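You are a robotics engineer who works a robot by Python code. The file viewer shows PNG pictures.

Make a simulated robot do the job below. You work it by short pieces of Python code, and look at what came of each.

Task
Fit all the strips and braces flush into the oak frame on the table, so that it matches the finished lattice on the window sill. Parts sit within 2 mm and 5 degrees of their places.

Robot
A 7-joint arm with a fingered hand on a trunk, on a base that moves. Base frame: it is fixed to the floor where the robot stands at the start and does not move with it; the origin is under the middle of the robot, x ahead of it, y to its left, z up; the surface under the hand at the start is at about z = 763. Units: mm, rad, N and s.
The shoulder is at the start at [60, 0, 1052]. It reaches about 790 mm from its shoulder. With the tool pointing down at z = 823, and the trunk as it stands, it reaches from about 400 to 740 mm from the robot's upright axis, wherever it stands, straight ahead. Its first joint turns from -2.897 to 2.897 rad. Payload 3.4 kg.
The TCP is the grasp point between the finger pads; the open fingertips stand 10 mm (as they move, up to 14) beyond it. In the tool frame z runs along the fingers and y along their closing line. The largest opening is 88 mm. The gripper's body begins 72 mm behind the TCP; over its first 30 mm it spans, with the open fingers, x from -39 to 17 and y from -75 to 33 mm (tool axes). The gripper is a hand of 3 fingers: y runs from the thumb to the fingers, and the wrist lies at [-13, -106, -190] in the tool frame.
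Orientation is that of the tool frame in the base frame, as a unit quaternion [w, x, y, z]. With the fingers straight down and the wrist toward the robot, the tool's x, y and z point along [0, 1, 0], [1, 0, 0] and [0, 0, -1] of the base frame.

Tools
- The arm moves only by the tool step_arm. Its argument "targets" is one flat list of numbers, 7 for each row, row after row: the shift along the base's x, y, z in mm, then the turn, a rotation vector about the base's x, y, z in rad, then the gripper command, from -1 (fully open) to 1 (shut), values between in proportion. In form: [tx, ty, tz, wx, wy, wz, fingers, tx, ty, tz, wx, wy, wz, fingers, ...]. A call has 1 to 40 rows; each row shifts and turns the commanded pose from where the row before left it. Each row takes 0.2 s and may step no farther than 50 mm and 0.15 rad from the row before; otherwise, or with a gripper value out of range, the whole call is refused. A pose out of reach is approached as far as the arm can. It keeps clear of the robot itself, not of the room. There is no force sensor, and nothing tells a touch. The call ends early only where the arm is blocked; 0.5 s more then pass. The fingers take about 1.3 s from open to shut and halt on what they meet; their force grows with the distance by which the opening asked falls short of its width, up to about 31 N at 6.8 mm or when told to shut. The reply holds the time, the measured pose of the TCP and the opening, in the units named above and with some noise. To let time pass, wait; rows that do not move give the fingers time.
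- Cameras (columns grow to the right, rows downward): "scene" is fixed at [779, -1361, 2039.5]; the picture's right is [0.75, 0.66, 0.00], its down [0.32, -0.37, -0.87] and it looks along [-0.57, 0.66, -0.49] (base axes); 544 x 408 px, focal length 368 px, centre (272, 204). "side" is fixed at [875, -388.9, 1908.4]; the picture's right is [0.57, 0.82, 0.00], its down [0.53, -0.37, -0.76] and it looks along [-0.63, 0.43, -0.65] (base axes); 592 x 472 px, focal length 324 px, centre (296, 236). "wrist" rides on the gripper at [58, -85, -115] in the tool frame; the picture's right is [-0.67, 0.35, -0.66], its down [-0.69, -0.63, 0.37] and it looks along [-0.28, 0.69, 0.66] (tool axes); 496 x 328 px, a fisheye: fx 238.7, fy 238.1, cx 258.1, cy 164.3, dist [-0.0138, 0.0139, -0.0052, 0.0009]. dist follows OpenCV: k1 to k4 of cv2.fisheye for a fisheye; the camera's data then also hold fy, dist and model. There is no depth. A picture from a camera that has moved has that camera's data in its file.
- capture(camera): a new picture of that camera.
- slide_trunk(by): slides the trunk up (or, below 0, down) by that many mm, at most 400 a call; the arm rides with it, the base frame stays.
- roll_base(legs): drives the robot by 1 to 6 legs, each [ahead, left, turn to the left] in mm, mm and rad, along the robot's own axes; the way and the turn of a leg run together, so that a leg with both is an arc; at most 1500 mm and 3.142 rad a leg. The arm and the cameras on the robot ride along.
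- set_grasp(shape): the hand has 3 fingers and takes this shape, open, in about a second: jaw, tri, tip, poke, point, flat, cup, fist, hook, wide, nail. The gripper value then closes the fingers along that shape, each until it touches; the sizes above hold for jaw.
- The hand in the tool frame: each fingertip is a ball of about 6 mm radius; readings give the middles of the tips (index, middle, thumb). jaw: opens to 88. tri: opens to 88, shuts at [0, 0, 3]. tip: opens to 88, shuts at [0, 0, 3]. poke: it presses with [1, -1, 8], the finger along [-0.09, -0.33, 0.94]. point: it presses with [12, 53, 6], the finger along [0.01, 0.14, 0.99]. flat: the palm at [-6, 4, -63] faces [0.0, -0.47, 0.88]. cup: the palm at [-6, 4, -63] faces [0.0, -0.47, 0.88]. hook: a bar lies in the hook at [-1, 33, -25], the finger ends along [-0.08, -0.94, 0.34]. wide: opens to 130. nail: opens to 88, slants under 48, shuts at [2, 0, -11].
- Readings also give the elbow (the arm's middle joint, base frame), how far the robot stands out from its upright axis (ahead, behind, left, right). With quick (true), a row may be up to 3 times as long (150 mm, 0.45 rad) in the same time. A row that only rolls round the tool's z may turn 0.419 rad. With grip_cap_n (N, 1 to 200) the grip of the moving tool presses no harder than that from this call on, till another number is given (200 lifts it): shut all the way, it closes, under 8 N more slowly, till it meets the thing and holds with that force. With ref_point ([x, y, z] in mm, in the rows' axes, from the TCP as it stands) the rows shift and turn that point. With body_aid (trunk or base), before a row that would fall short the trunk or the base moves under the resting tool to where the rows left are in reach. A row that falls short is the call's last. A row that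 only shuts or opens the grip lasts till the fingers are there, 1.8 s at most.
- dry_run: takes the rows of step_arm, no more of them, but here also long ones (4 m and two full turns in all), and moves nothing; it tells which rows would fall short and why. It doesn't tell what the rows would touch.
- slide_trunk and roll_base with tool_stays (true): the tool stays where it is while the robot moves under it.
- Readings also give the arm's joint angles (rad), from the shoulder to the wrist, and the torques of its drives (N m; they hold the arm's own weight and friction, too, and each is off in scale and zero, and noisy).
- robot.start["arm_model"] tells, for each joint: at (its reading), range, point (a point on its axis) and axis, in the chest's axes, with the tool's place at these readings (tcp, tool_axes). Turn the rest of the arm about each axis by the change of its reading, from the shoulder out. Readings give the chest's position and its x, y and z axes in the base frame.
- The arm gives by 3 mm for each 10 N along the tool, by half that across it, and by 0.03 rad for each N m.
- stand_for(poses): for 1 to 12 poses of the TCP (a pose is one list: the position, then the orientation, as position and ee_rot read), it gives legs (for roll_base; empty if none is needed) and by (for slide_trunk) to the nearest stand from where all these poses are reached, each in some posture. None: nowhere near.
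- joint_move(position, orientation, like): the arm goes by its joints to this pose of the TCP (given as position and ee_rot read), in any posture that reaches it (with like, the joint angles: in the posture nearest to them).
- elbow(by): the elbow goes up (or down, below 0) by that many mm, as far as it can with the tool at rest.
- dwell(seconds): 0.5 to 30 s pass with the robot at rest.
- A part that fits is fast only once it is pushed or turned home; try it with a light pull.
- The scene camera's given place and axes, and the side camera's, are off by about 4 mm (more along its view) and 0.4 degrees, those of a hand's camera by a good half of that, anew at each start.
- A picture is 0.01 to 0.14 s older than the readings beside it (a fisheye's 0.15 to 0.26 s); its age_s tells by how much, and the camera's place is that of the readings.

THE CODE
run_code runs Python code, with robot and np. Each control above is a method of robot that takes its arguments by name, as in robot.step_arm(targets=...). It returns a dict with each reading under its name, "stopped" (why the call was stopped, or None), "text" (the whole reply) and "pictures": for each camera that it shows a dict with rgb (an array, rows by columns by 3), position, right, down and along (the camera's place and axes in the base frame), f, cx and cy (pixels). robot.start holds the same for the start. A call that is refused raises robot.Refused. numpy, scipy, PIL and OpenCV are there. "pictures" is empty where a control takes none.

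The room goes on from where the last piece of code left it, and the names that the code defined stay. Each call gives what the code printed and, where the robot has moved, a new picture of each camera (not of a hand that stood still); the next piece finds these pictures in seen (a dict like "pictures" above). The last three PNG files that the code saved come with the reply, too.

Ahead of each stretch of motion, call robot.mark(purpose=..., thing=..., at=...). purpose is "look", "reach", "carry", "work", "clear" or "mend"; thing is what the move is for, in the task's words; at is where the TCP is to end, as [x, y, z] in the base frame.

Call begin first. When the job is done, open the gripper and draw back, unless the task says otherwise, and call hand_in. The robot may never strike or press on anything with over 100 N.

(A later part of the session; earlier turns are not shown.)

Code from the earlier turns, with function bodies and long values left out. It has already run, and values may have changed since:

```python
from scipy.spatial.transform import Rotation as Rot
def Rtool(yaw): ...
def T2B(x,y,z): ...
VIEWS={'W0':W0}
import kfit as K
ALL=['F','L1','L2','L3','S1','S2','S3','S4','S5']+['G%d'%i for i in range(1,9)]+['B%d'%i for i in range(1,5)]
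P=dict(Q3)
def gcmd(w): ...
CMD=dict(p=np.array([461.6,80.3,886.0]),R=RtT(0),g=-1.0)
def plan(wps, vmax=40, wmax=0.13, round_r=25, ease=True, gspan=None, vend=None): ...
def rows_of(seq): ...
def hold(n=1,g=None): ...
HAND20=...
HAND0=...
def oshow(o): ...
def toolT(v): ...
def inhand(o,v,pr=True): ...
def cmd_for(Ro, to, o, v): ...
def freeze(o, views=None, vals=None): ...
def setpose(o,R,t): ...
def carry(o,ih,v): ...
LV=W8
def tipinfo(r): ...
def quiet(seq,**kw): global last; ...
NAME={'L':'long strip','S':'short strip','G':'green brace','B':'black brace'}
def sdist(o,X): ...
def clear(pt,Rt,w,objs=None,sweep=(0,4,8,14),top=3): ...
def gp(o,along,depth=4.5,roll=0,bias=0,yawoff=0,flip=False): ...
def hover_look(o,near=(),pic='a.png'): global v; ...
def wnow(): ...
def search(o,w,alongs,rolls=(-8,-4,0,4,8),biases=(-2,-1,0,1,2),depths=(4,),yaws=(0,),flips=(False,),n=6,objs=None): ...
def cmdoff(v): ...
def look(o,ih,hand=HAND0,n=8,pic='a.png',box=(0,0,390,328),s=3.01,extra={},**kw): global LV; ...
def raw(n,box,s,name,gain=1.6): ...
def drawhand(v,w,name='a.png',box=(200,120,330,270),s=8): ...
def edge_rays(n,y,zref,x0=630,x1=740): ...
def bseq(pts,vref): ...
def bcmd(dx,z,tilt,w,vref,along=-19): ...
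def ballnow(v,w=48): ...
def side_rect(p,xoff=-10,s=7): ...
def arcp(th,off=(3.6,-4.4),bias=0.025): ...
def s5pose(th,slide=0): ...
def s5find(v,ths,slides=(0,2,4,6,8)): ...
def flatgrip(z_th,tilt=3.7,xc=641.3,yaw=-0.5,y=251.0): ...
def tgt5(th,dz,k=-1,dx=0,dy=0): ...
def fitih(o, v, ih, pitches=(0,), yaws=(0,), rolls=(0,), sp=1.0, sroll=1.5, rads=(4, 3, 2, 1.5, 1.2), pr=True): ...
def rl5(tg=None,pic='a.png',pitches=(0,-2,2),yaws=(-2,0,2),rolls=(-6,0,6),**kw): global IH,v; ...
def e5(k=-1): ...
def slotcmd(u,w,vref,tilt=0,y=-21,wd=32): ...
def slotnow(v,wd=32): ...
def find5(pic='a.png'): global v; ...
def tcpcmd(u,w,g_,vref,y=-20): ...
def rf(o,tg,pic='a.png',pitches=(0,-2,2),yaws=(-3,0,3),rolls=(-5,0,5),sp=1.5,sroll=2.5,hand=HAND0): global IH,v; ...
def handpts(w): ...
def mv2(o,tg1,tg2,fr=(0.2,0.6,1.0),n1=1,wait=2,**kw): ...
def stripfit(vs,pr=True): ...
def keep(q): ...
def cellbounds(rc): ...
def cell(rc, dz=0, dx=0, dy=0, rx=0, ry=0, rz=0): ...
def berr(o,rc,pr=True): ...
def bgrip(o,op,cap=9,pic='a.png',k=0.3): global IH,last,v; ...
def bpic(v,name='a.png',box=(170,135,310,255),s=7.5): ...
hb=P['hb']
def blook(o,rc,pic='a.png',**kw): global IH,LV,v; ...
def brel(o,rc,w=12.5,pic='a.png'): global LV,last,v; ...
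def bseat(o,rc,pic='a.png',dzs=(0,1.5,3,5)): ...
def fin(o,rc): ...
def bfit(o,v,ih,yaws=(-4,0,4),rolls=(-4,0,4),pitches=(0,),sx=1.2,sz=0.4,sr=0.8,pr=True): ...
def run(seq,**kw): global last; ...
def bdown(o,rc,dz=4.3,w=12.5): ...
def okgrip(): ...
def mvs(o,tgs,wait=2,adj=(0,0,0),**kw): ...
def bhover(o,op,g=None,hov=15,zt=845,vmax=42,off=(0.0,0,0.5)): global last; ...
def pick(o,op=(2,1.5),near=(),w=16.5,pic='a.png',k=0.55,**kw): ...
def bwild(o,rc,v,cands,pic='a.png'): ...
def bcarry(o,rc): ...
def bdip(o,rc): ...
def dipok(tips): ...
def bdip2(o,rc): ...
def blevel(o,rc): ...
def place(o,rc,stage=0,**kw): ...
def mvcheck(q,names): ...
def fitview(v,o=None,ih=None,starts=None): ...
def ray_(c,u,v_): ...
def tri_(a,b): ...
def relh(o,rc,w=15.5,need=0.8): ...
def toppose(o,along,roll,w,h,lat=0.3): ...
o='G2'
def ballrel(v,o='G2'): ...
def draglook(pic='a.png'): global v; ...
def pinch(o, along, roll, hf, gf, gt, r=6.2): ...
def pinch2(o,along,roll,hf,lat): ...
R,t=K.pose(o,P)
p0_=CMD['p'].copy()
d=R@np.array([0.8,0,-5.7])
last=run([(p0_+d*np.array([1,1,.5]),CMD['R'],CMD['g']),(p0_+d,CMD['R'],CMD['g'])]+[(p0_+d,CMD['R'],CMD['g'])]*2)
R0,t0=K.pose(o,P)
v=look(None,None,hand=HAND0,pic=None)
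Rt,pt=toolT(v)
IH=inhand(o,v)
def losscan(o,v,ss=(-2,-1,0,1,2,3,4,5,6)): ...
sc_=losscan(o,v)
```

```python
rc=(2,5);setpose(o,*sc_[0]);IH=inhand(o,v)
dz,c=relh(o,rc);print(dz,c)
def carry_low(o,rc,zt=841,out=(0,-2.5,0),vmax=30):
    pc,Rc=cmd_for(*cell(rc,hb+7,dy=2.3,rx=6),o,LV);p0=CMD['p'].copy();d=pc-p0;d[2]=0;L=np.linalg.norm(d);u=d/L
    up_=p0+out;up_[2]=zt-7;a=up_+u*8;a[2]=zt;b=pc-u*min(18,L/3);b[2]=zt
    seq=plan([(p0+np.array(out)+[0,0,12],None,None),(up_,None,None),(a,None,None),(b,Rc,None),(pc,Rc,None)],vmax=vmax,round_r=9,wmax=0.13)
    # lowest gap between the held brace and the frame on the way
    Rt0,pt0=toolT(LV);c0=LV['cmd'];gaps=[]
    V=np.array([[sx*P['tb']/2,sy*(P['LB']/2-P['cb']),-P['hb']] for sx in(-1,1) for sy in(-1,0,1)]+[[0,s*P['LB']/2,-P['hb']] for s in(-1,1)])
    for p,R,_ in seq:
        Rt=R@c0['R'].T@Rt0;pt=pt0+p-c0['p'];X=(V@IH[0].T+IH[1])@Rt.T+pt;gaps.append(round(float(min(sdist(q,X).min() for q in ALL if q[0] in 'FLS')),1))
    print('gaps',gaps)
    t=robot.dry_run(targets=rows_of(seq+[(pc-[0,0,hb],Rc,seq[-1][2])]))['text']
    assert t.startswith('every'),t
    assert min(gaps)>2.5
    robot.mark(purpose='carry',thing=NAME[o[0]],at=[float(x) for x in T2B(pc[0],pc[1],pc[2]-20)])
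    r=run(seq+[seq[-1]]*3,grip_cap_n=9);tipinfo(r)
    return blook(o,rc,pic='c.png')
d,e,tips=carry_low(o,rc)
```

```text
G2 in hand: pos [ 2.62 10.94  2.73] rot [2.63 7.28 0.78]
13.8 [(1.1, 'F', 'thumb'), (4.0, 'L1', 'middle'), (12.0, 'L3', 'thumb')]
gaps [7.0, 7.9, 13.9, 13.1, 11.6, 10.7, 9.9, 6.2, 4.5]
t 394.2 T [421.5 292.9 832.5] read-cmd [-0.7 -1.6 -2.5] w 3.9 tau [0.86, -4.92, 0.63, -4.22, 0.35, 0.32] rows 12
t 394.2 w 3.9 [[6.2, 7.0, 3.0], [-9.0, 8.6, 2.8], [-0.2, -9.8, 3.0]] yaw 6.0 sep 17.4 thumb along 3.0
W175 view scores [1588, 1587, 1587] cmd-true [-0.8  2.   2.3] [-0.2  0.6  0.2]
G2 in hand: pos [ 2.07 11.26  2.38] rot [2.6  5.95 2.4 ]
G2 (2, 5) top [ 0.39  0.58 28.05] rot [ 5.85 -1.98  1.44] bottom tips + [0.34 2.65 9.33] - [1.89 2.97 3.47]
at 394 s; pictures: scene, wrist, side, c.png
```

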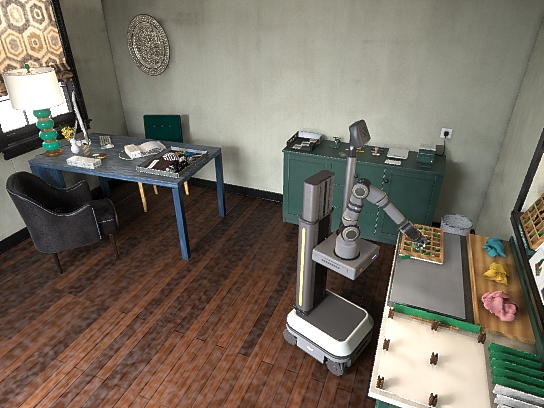

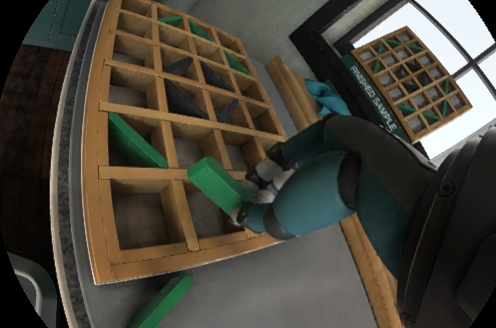

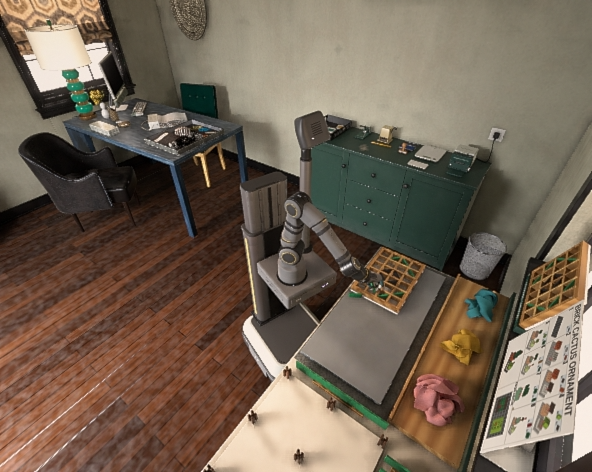

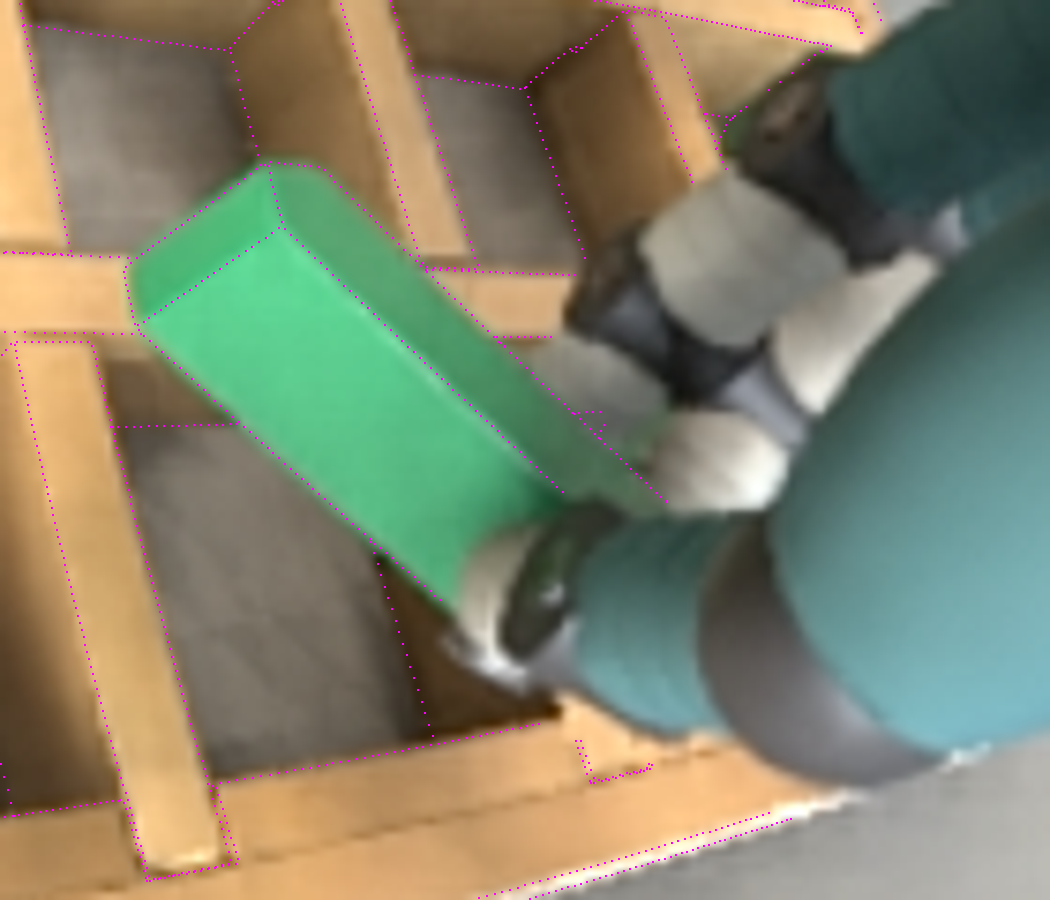

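```python
def score(o,v):
    S=K.measure(v,K.samples(v,P,[o],step=1.0),1.5);return sum((q['w']*np.exp(-.5*(q['off']/.35)**2)).sum()-0.3*len(q['w']) for q in S)
print('free',score(o,LV));B=Rtool(0)
for pitch,zz in ((0.3,2.7),(0.3,3.3),(1.2,2.9),(2.6,2.4)):
    ih=(B.T@K.rv(np.radians([pitch,6.2,pitch*.9])),B.T@np.array([2.0,11.2,zz]));carry(o,ih,LV)
    f={o+'.'+k:(P[o+'.'+k],s) for k,s in (('x',1),('y',1),('z',.05),('a',3),('rx',.05),('ry',3))}
    K.fit([LV],P,f,rads=(2.2,1.6,1.2),only=[o],verbose=False);print(round(score(o,LV),1),end=' ');inhand(o,LV);berr(o,rc)
```

```text
free 99.54905416992379
90.0 G2 in hand: pos [ 1.85 11.47  2.7 ] rot [0.35 5.92 0.8 ]
G2 (2, 5) top [ 0.14  0.78 28.35] rot [ 3.71 -1.93 -0.31] bottom tips + [1.   2.13 8.51] - [0.75 2.25 4.76]
88.9 G2 in hand: pos [ 1.34 11.54  3.36] rot [0.35 5.67 0.8 ]
G2 (2, 5) top [-0.45  0.83 28.94] rot [ 3.71 -2.18 -0.32] bottom tips + [0.51 2.17 9.1 ] - [0.26 2.3  5.35]
94.8 G2 in hand: pos [ 1.65 11.41  2.93] rot [1.24 5.76 1.42]
G2 (2, 5) top [-0.09  0.71 28.55] rot [ 4.55 -2.12  0.36] bottom tips + [0.48 2.35 9.15] - [0.94 2.53 4.57]
98.6 G2 in hand: pos [ 2.06 11.28  2.39] rot [2.62 5.89 2.46]
G2 (2, 5) top [ 0.38  0.6  28.06] rot [ 5.86 -2.04  1.5 ] bottom tips + [0.32 2.67 9.34] - [1.93 2.99 3.47]
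at 394 s; pictures: none, as the robot has not moved
```

```python
ih=(B.T@K.rv(np.radians([1.2,5.76,1.42])),B.T@np.array([1.65,11.41,2.9]));carry(o,ih,LV);IH=ih
adj=np.array([0,0,0.4*(0.2-cmdoff(LV)[0][2])])
mvs(o,[cell(rc,hb+4.5,dy=2.5,rx=6),cell(rc,hb+1.8,dy=2.4,rx=6),cell(rc,hb-0.6,dy=2.0,rx=6),cell(rc,hb-0.8,dy=0.9,rx=6),cell(rc,hb-0.8,dy=-0.1,rx=6)],adj=adj)
d,e,tips=blook(o,rc,pic='b.png',sr=0.3);tipinfo(last);print(dipok(tips))
```

```text
t 395.8 T [424.7 291.6 824.7] read-cmd [ 0.4 -0.7 -1.6] w 4.7 tau [1.44, -5.23, 0.4, -4.27, 0.41, 0.11] rows 7
Traceback (most recent call last):
  File "code133", line 7, in blook
    NV[0]+=1;nm='W%d'%NV[0];v=snap(nm,8);prep(nm,ALL,HANDB);fitview(v,o,IH);LV=v
                                                            ~~~~~~~^^^^^^^^
  File "code152", line 11, in fitview
    _fitview(v,o,ih)
    ~~~~~~~~^^^^^^^^
  File "code67", line 20, in fitview
    res.append((score(v,static),{k:P[k] for k in keys}))
                ~~~~~^^^^^^^^^^
  File "code179", line 2, in score
    S=K.measure(v,K.samples(v,P,[o],step=1.0),1.5);return sum((q['w']*np.exp(-.5*(q['off']/.35)**2)).sum()-0.3*len(q['w']) for q in S)
                  ~~~~~~~~~^^^^^^^^^^^^^^^^^^
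TypeError: list indices must be integers or slices, not str
at 396 s; pictures: scene, wrist, side
```

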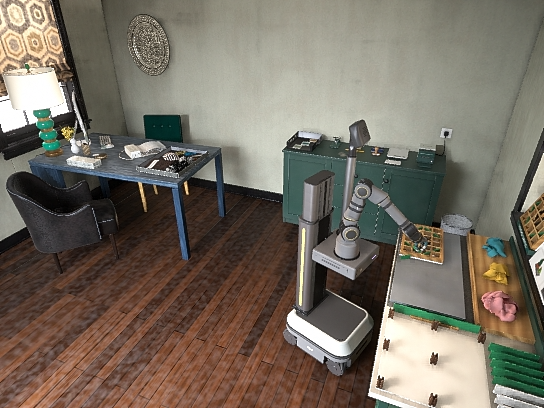

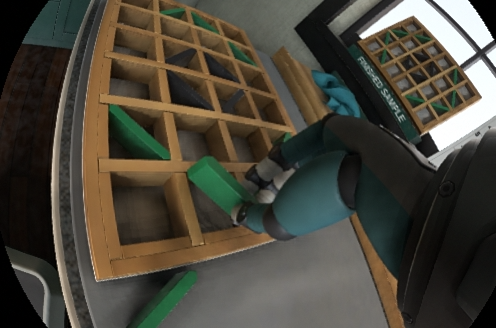

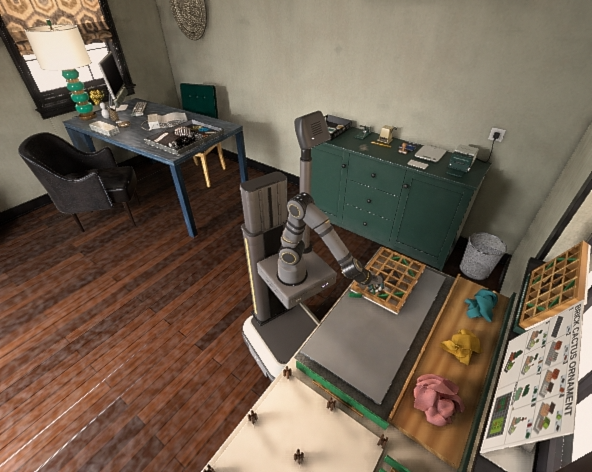

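```python
import linecache,re
oscore=score
src=None
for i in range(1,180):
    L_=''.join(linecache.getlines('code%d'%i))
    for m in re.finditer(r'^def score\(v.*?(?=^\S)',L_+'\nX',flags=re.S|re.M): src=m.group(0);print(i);
print(src);exec(src,globals())
d,e,tips=blook(o,rc,pic='b.png',sr=0.3);tipinfo(last);print(dipok(tips))
```

```text
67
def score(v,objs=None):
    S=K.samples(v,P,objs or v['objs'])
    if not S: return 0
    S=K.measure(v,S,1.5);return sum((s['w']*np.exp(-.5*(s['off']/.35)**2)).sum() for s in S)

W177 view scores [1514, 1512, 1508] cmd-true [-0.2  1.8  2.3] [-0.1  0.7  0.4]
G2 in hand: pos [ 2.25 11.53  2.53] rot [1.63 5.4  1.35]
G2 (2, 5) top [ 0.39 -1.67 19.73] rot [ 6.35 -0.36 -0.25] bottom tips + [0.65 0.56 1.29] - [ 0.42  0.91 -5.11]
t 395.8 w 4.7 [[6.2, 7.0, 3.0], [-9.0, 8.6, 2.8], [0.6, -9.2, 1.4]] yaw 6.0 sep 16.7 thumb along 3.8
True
at 396 s; pictures: b.png
```

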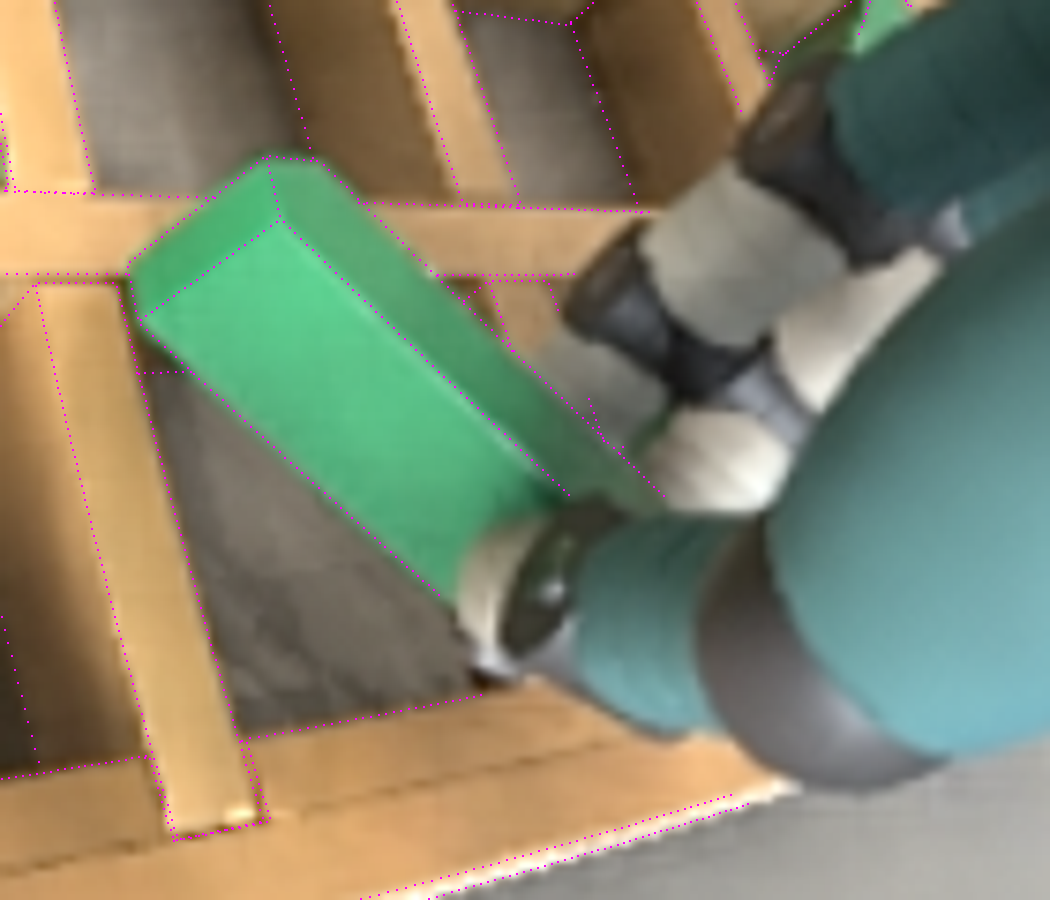

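```python
mvs(o,[cell(rc,hb-1.5,dy=-0.7,rx=6),cell(rc,hb-2.2,dy=-0.7,rx=3.5),cell(rc,hb-4.0,dy=-0.5,rx=1),cell(rc,hb-6.3,dy=-0.2,rx=0)])
d,e,tips=blook(o,rc,pic='a.png',pitches=(0,-5,5));tipinfo(last);print(relh(o,rc))
```

```text
t 397.1 T [423.6 290.5 821.7] read-cmd [ 0.4 -2.4 -1.6] w 4.6 tau [0.52, -4.39, 0.59, -3.41, 0.21, 0.18] rows 6
W178 view scores [1424, 1423, 1422] cmd-true [-0.1  2.2  0.8] [-0.2  0.4  0.1]
G2 in hand: pos [ 2.59 10.96  3.19] rot [6.6  4.43 2.57]
G2 (2, 5) top [-0.14 -0.94 17.7 ] rot [ 5.15 -0.82  1.67] bottom tips + [-0.72  0.89 -1.4 ] - [ 1.    1.15 -6.57]
t 397.1 w 4.6 [[6.2, 7.0, 3.0], [-9.0, 8.6, 2.8], [0.7, -8.1, 2.4]] yaw 6.0 sep 15.6 thumb along 3.8
(12.8, [(1.1, 'F', 'thumb'), (3.3, 'L1', 'middle'), (11.6, 'L3', 'thumb')])
at 397 s; pictures: scene, wrist, side, a.png
```

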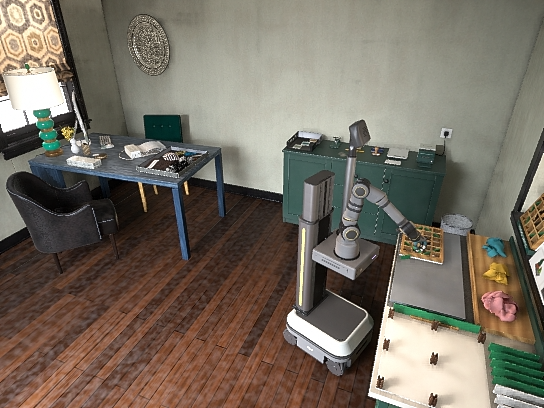

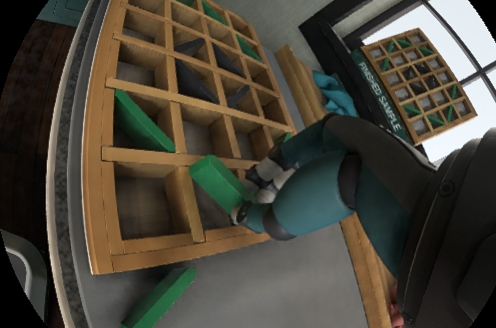

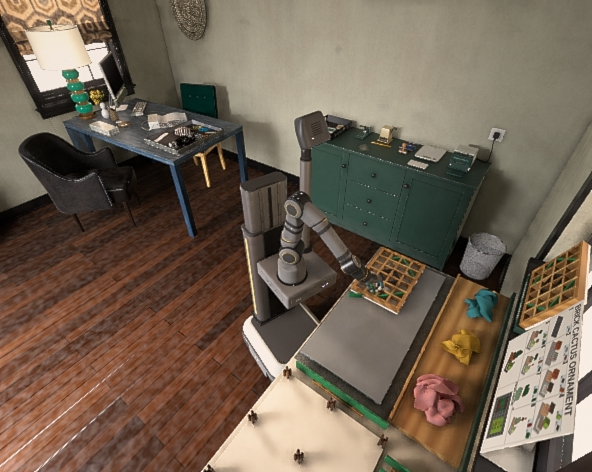

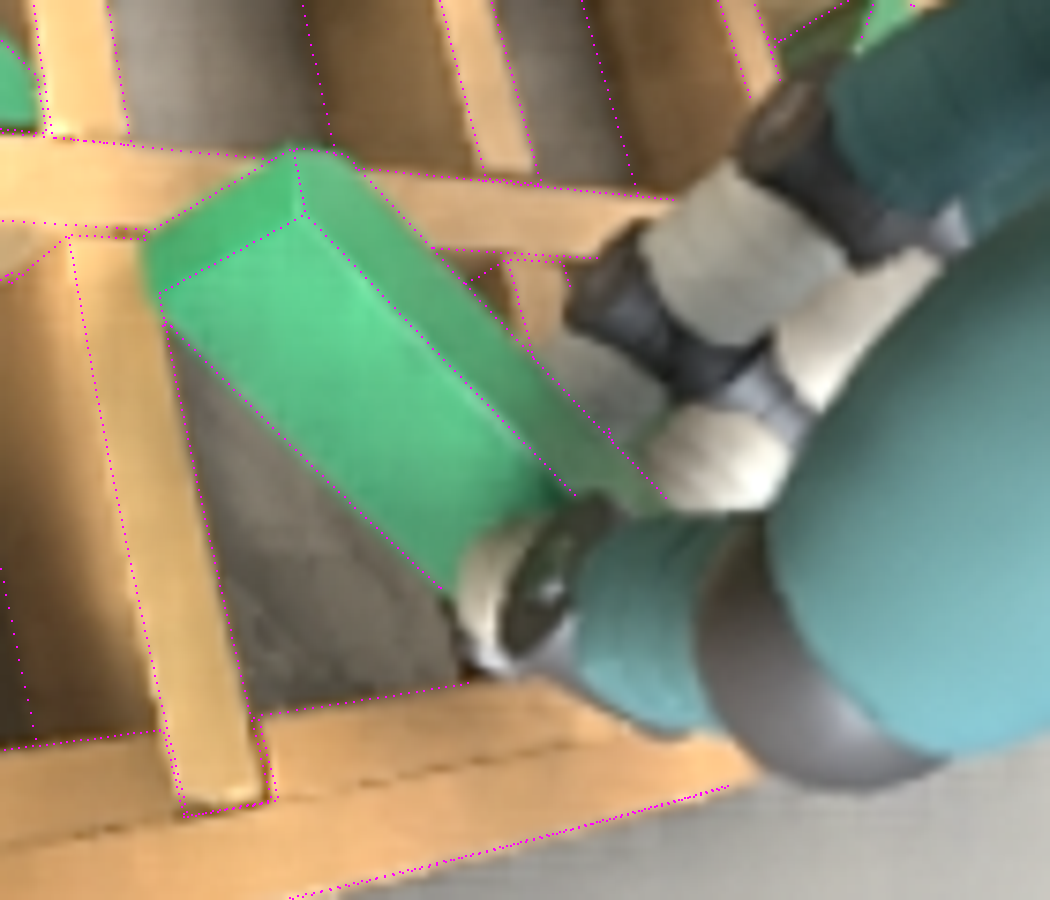

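```python
res=[]
for pit in (5,6.5,8):
    Ro,to=cell(rc,hb-P['LB']/2*np.sin(np.radians(pit))+0.3,dx=-.7,dy=0.8,rx=pit,rz=2.5);setpose(o,Ro,to)
    f={o+'.'+k:(P[o+'.'+k],s) for k,s in (('x',1),('y',1),('z',.05),('a',3),('rx',.05),('ry',3))}
    K.fit([LV],P,f,rads=(3,2.2,1.6,1.2),only=[o],verbose=False);s_=oscore(o,LV);print(round(s_,1),end=' ');inhand(o,LV);berr(o,rc);res.append((s_,K.pose(o,P)))
res.sort(key=lambda x:-x[0]);setpose(o,*res[0][1]);bpic(LV,'a.png',box=(175,145,255,215),s=13);raw(LV,(175,145,255,215),13,'b.png',gain=1.7)
print(cellbounds(rc),[np.diff(x) for x in cellbounds(rc)])
```

```text
72.7 G2 in hand: pos [ 1.02 11.19  5.11] rot [6.47 3.43 2.34]
G2 (2, 5) top [-1.88 -0.63 19.47] rot [ 5.02 -1.82  1.45] bottom tips + [-1.98  1.16  0.3 ] - [-0.44  1.4  -4.73]
69.6 G2 in hand: pos [ 1.68 11.04  4.23] rot [8.03 3.68 3.46]
G2 (2, 5) top [-1.14 -0.81 18.66] rot [ 6.53 -1.57  2.64] bottom tips + [-1.98  1.46  0.3 ] - [ 0.77  1.9  -6.24]
62.3 G2 in hand: pos [ 2.36 10.98  3.34] rot [9.6  3.91 4.67]
G2 (2, 5) top [-0.39 -0.91 17.84] rot [ 8.04 -1.34  3.92] bottom tips + [-2.   1.8  0.3] - [ 2.03  2.51 -7.73]
((np.float64(-45.94365179818335), np.float64(-3.9155898755434055)), (-145.83158936452645, np.float64(-103.96899459218231))) [array([42.028]), array([41.863])]
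at 397 s; pictures: a.png, b.png
```

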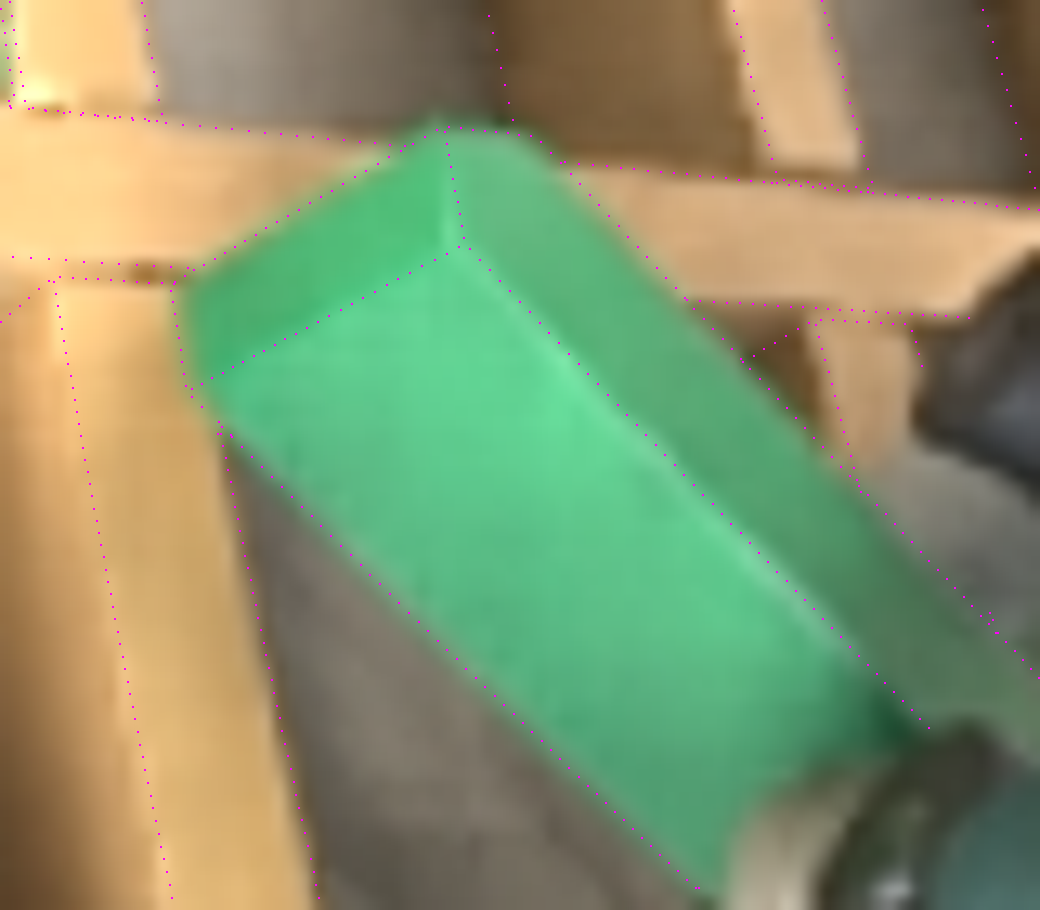

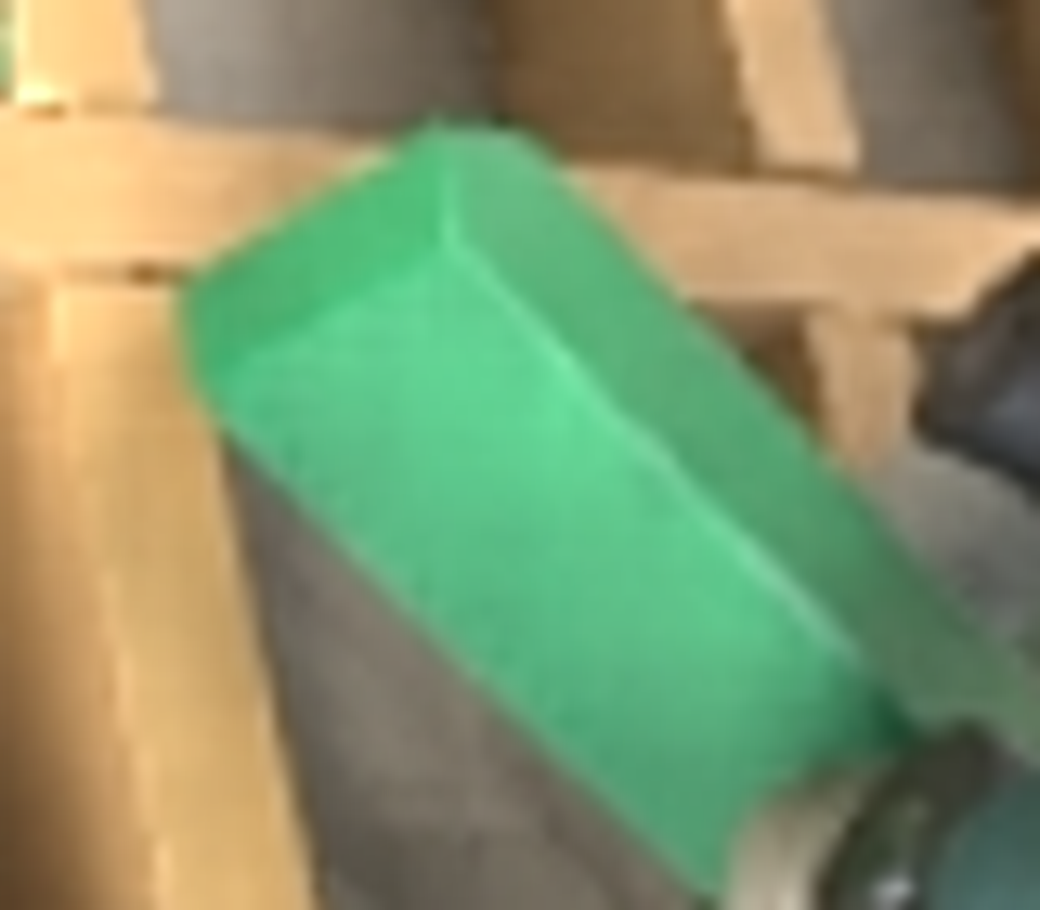

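```python
Ro,to=cell(rc,hb-P['LB']/2*np.sin(np.radians(5.8))+0.2,dx=-.7,dy=0.8,rx=5.8,rz=2.5);setpose(o,Ro,to)
f={o+'.'+k:(P[o+'.'+k],s) for k,s in (('x',1),('y',1),('z',.05),('a',3),('rx',.05),('ry',3))}
K.fit([LV],P,f,rads=(3,2.2,1.6,1.2),only=[o],verbose=False);IH=inhand(o,LV);berr(o,rc)
robot.mark(purpose='mend',thing=NAME['G'],at=[float(x) for x in T2B(*(CMD['p']-[0,0,4]))])
mvs(o,[cell(rc,hb-1.7,dy=0.8,dx=-.4,rx=7,rz=1.2),cell(rc,hb-1.7,dy=-0.4,dx=0.3,rx=7,rz=-0.3)],wait=3)
d,e,tips=blook(o,rc,pic='a.png',sr=0.3,sz=0.25);tipinfo(last)
```

```text
G2 in hand: pos [ 1.46 11.08  4.53] rot [7.3  3.63 2.94]
G2 (2, 5) top [-1.39 -0.76 18.94] rot [ 5.83 -1.63  2.08] bottom tips + [-1.9   1.29  0.2 ] - [ 0.28  1.63 -5.64]
t 398.2 T [424.8 290.6 822.9] read-cmd [-0.8 -1.6 -1.2] w 4.6 tau [1.53, -5.09, -0.76, -4.32, 0.14, -0.36] rows 5
W179 view scores [1518, 1518, 1518] cmd-true [0.1 1.5 1.9] [0.2 0.4 0.2]
G2 in hand: pos [ 1.13 11.29  4.46] rot [7.05 2.7  3.28]
G2 (2, 5) top [ 0.37 -2.17 18.66] rot [ 6.45 -0.7  -0.07] bottom tips + [0.66 0.09 0.27] - [ 0.63  0.46 -6.22]
t 398.2 w 4.6 [[6.2, 7.0, 3.0], [-9.0, 8.6, 2.8], [0.7, -8.1, 2.4]] yaw 6.0 sep 15.6 thumb along 3.8
at 398 s; pictures: scene, wrist, side, a.png
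```

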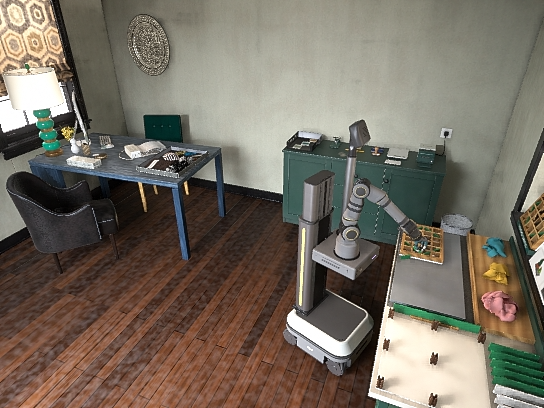

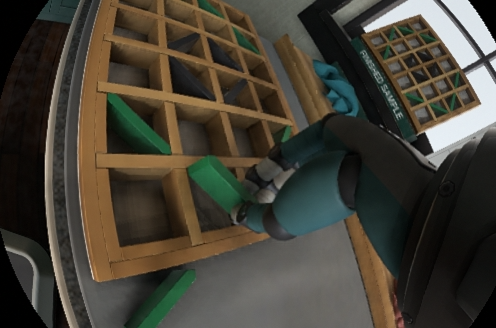

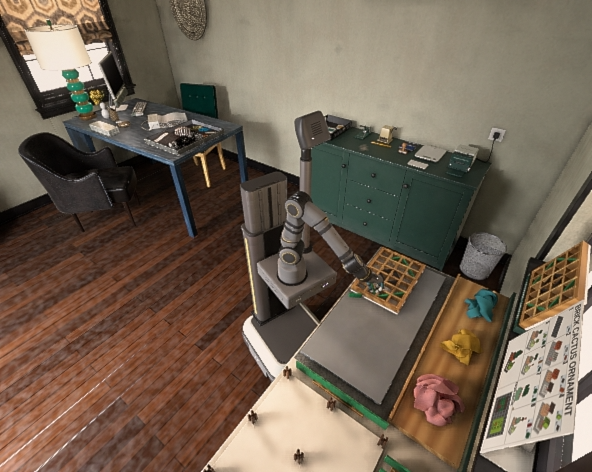

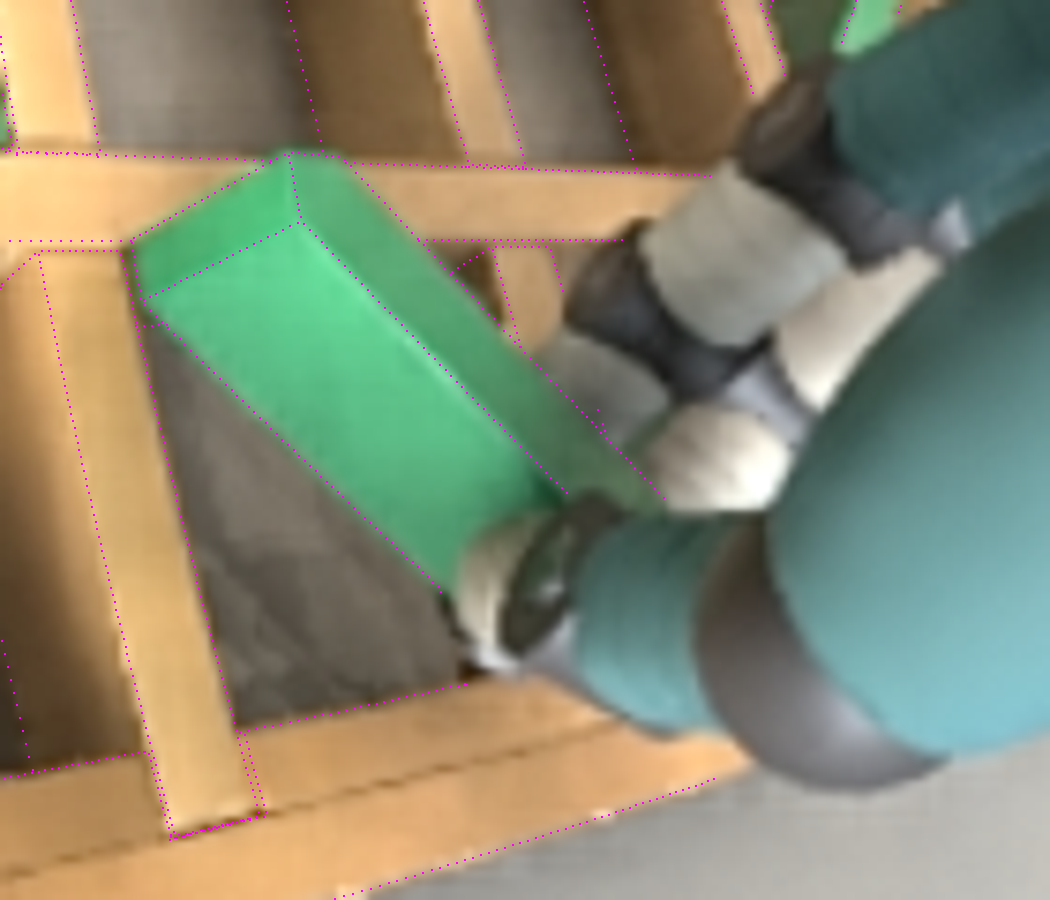

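```python
robot.mark(purpose='carry',thing=NAME['G'],at=[float(x) for x in T2B(*(CMD['p']-[0,0,5]))])
mvs(o,[cell(rc,hb-3.0,dy=-0.6,dx=0.4,rx=6.2),cell(rc,hb-4.4,dy=-0.6,dx=0.5,rx=3.5),cell(rc,hb-6.0,dy=-0.4,dx=.5,rx=1),cell(rc,hb-7,dy=-0.2,dx=.4,rx=0)])
d,e,tips=blook(o,rc,pic='a.png',pitches=(0,-5,5));tipinfo(last);print(relh(o,rc))
```

```text
t 399.5 T [424.1 292.7 819. ] read-cmd [-0.3 -0.6 -2.5] w 4.7 tau [1.87, -4.68, -0.48, -3.32, -0.03, -0.61] rows 6
W180 view scores [1495, 1493, 1489] cmd-true [-0.3  1.9  1.4] [-0.3  0.4  0.1]
G2 in hand: pos [ 1.41 11.6   4.08] rot [7.07 2.15 4.42]
G2 (2, 5) top [ 0.68 -0.52 14.92] rot [ 0.35 -0.76  1.19] bottom tips + [ 0.37 -0.39 -6.68] - [ 1.57 -0.38 -7.03]
t 399.5 w 4.7 [[6.2, 7.0, 3.0], [-9.0, 8.6, 2.8], [0.7, -8.1, 2.4]] yaw 6.0 sep 15.6 thumb along 3.8
(12.8, [(1.1, 'F', 'thumb'), (2.3, 'L1', 'middle'), (12.1, 'L3', 'thumb')])
at 400 s; pictures: scene, wrist, side, a.png
```

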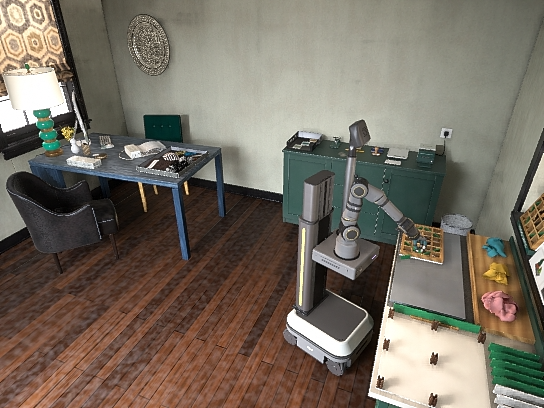

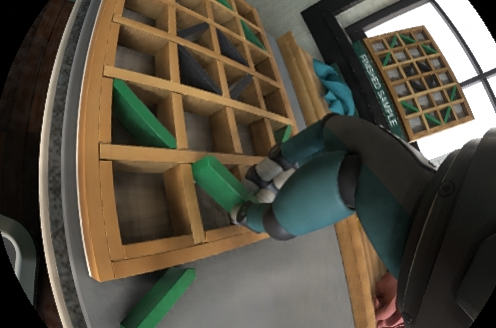

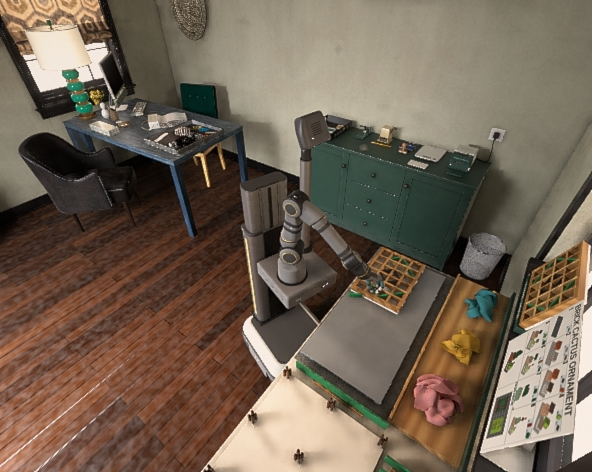

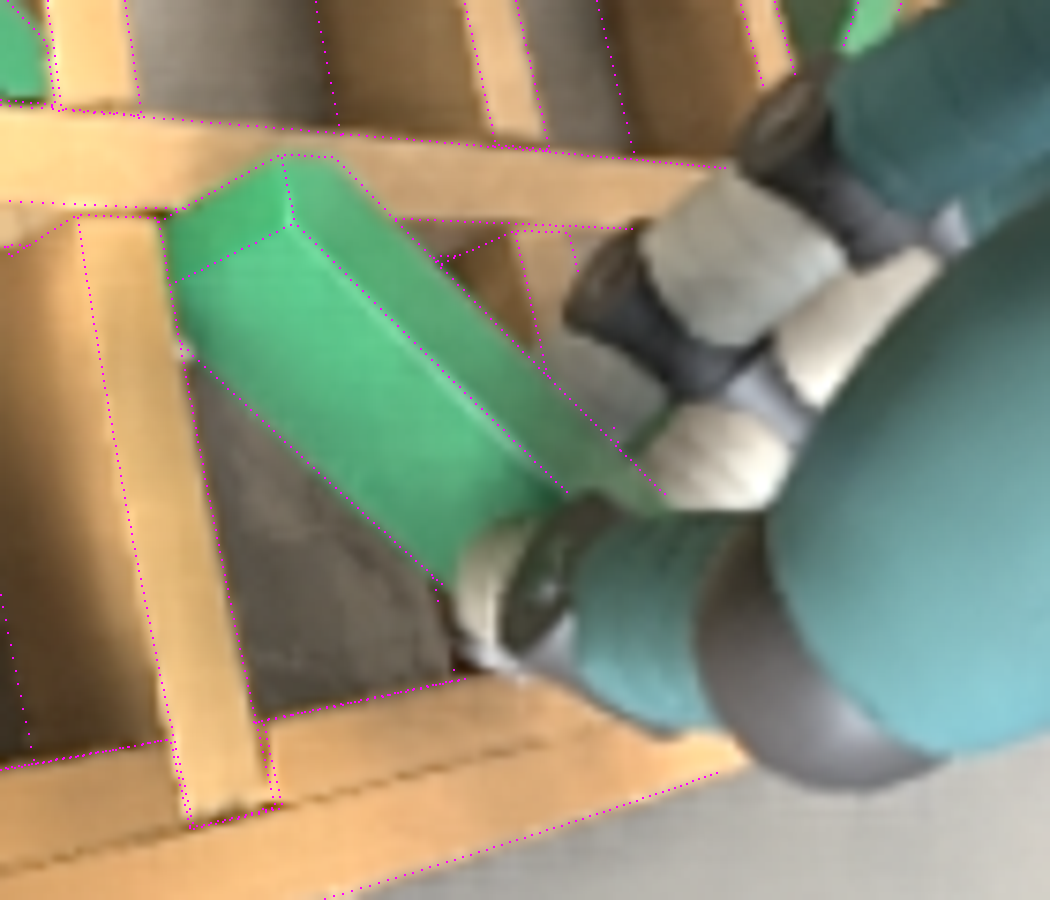

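```python
p0_=CMD['p'].copy();Ro,to=cell(rc);pn=p0_+Ro@np.array([-0.5,0.1,-2.0])
run([(pn,CMD['R'],1.0)]*2)
d,e,tips=brel(o,rc,w=12.5)
if d[2]>1.5: d,e,tips=bseat(o,rc,dzs=(0,3,6,9,12))
```

```text
t 400.1 T [425.3 292.2 817.8] read-cmd [ 1.3 -0.8 -1.7] w 4.7 tau [2.25, -3.92, -0.81, -3.36, -0.04, -0.63] rows 2
t 401.6 w 12.7 [[6.4, 11.0, 2.6], [-9.4, 10.7, 2.8], [0.3, -11.6, 1.3]] yaw -1.1 sep 22.5 thumb along 1.4
W181 view scores [1457, 1457, 1455] cmd-true [-1.   2.6  2.1] [-0.1  0.6  0.2]
G2 (2, 5) top [-0.03  0.3   0.29] rot [-0.78 -0.71  0.17] bottom tips + [  0.16   0.01 -21.88] - [  0.33   0.01 -21.09]
at 402 s; pictures: scene, wrist, side, a.png
```

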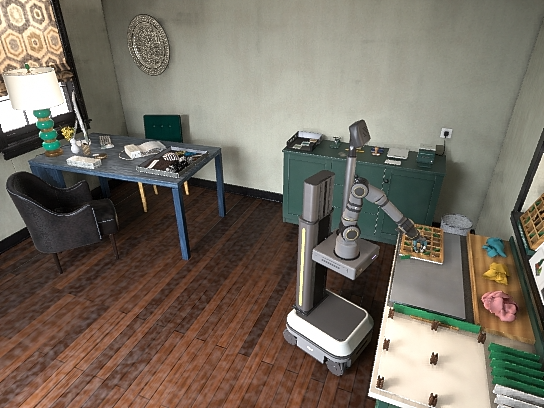

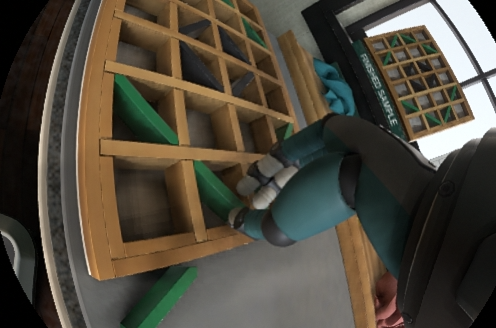

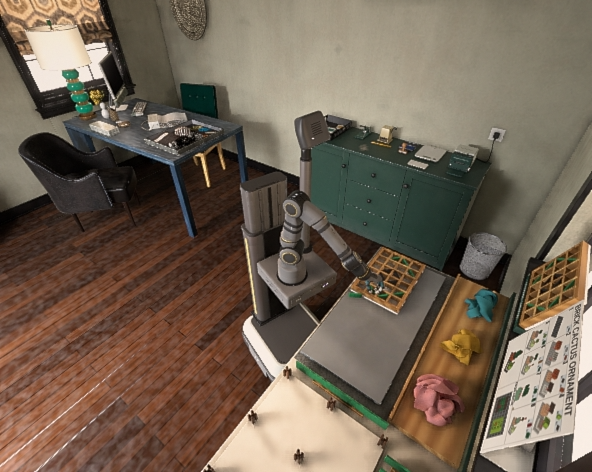

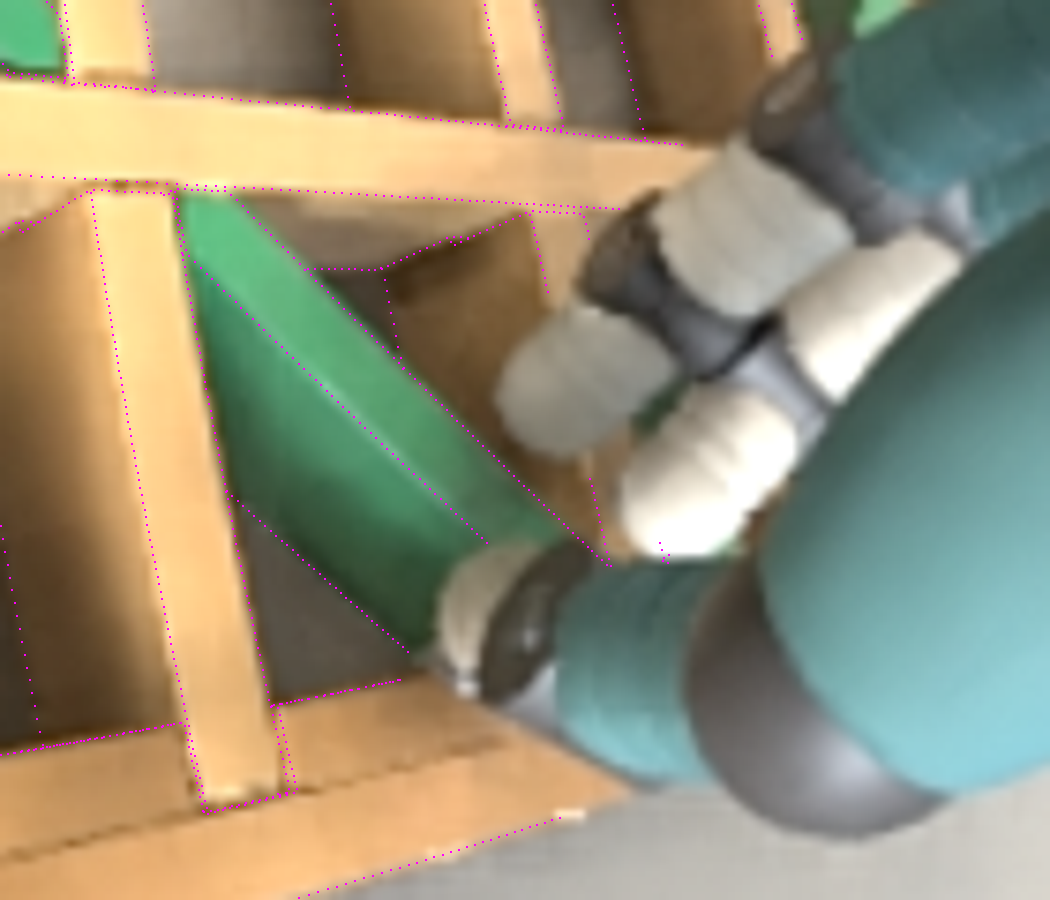

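```python
fin(o,rc)
mvcheck('G6',['W169','W170','W171','W175','W177','W179','W180','W181'])
o='G1';rc=(3,1)
vs=[VIEWS[n] for n in ('W169','W170','W171','W172','W173','W175','W179','W181')]
sd_=K.fit(vs,P,{'G1.'+k:(P['G1.'+k],1.0) for k in 'xya'},rads=(2,1.5,1.2),only=['G1'],verbose=False);oshow('G1')
for al in (-4,-7,-10,-13):
    search(o,15,(al,),rolls=(0,4,8,12),biases=(0,1,2,3),depths=(1.0,),yaws=(0,-6,6),n=2,objs=['F','G1'])
```

```text
G6 (3, 4) views 8 pos [0.01 0.2  0.43] rot [ 1.3 -1.3  0.7] sd z 0.09
G1 {'x': 365.12, 'y': 243.62, 'z': 0, 'a': -58.49, 'rx': 0.0, 'ry': 0.0}
G1 ((-4, 1.0, 12, 1, 6, False), 2.2, (2.4, 'F', 'thumb')) 1.76
G1 ((-4, 1.0, 8, 2, 6, False), 1.2, (2.1, 'F', 'thumb')) 1.56
G1 ((-7, 1.0, 12, 0, 6, False), 2.2, (3.0, 'F', 'thumb')) 2.33
G1 ((-7, 1.0, 12, 1, 6, False), 2.2, (3.8, 'F', 'thumb')) 2.33
G1 ((-10, 1.0, 8, 0, 6, False), 2.5, (3.3, 'F', 'thumb')) 2.8
G1 ((-10, 1.0, 12, 0, 0, False), 2.7, (3.4, 'F', 'thumb')) 2.7
G1 ((-13, 1.0, 8, 0, 0, False), 3.1, (3.6, 'F', 'thumb')) 3.07
G1 ((-13, 1.0, 4, 0, 6, False), 2.9, (3.4, 'F', 'thumb')) 3.07
at 402 s; pictures: none, as the robot has not moved
```

```python
op=(-11,1.3,8,0.3,2);print(clear(*gp(o,*op),15.3,objs=['F','G1']))
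bhover(o,op,g=gcmd(16),hov=13,zt=838,off=(0,1.5,1.2));tipinfo(last);hover_look(o,pic='a.png');drawhand(v,wnow(),'b.png');print(wnow(),clear(*gp(o,*op),wnow(),objs=['F','G1']))
```

```text
[(3.0, 'F', 'thumb'), (3.1, 'G1', 'thumb')]
t 405.7 T [357.  237.4 813.7] read-cmd [ 1.1 -1.7 -0.7] w 15.2 tau [1.01, -0.06, -0.59, -3.88, -0.21, 0.04] rows 20
t 405.7 w 15.2 [[4.6, 14.5, 2.7], [-9.3, 13.8, 2.7], [-0.2, -15.4, 2.6]] yaw -2.9 sep 29.6 thumb along 0.7
W182 view scores [1122, 1121, 1121] cmd-true [-1.5  1.2  1.4] [ 0.3  0.1 -0.1]
W182 n 1698 med|r| 0.27 | 
G1 {'x': 365.19, 'y': 243.71, 'z': 0, 'a': -59.0, 'rx': 0.0, 'ry': 0.0}
17.55 [(2.0, 'F', 'thumb'), (4.2, 'G1', 'thumb')]
at 406 s; pictures: scene, wrist, side, a.png, b.png
```

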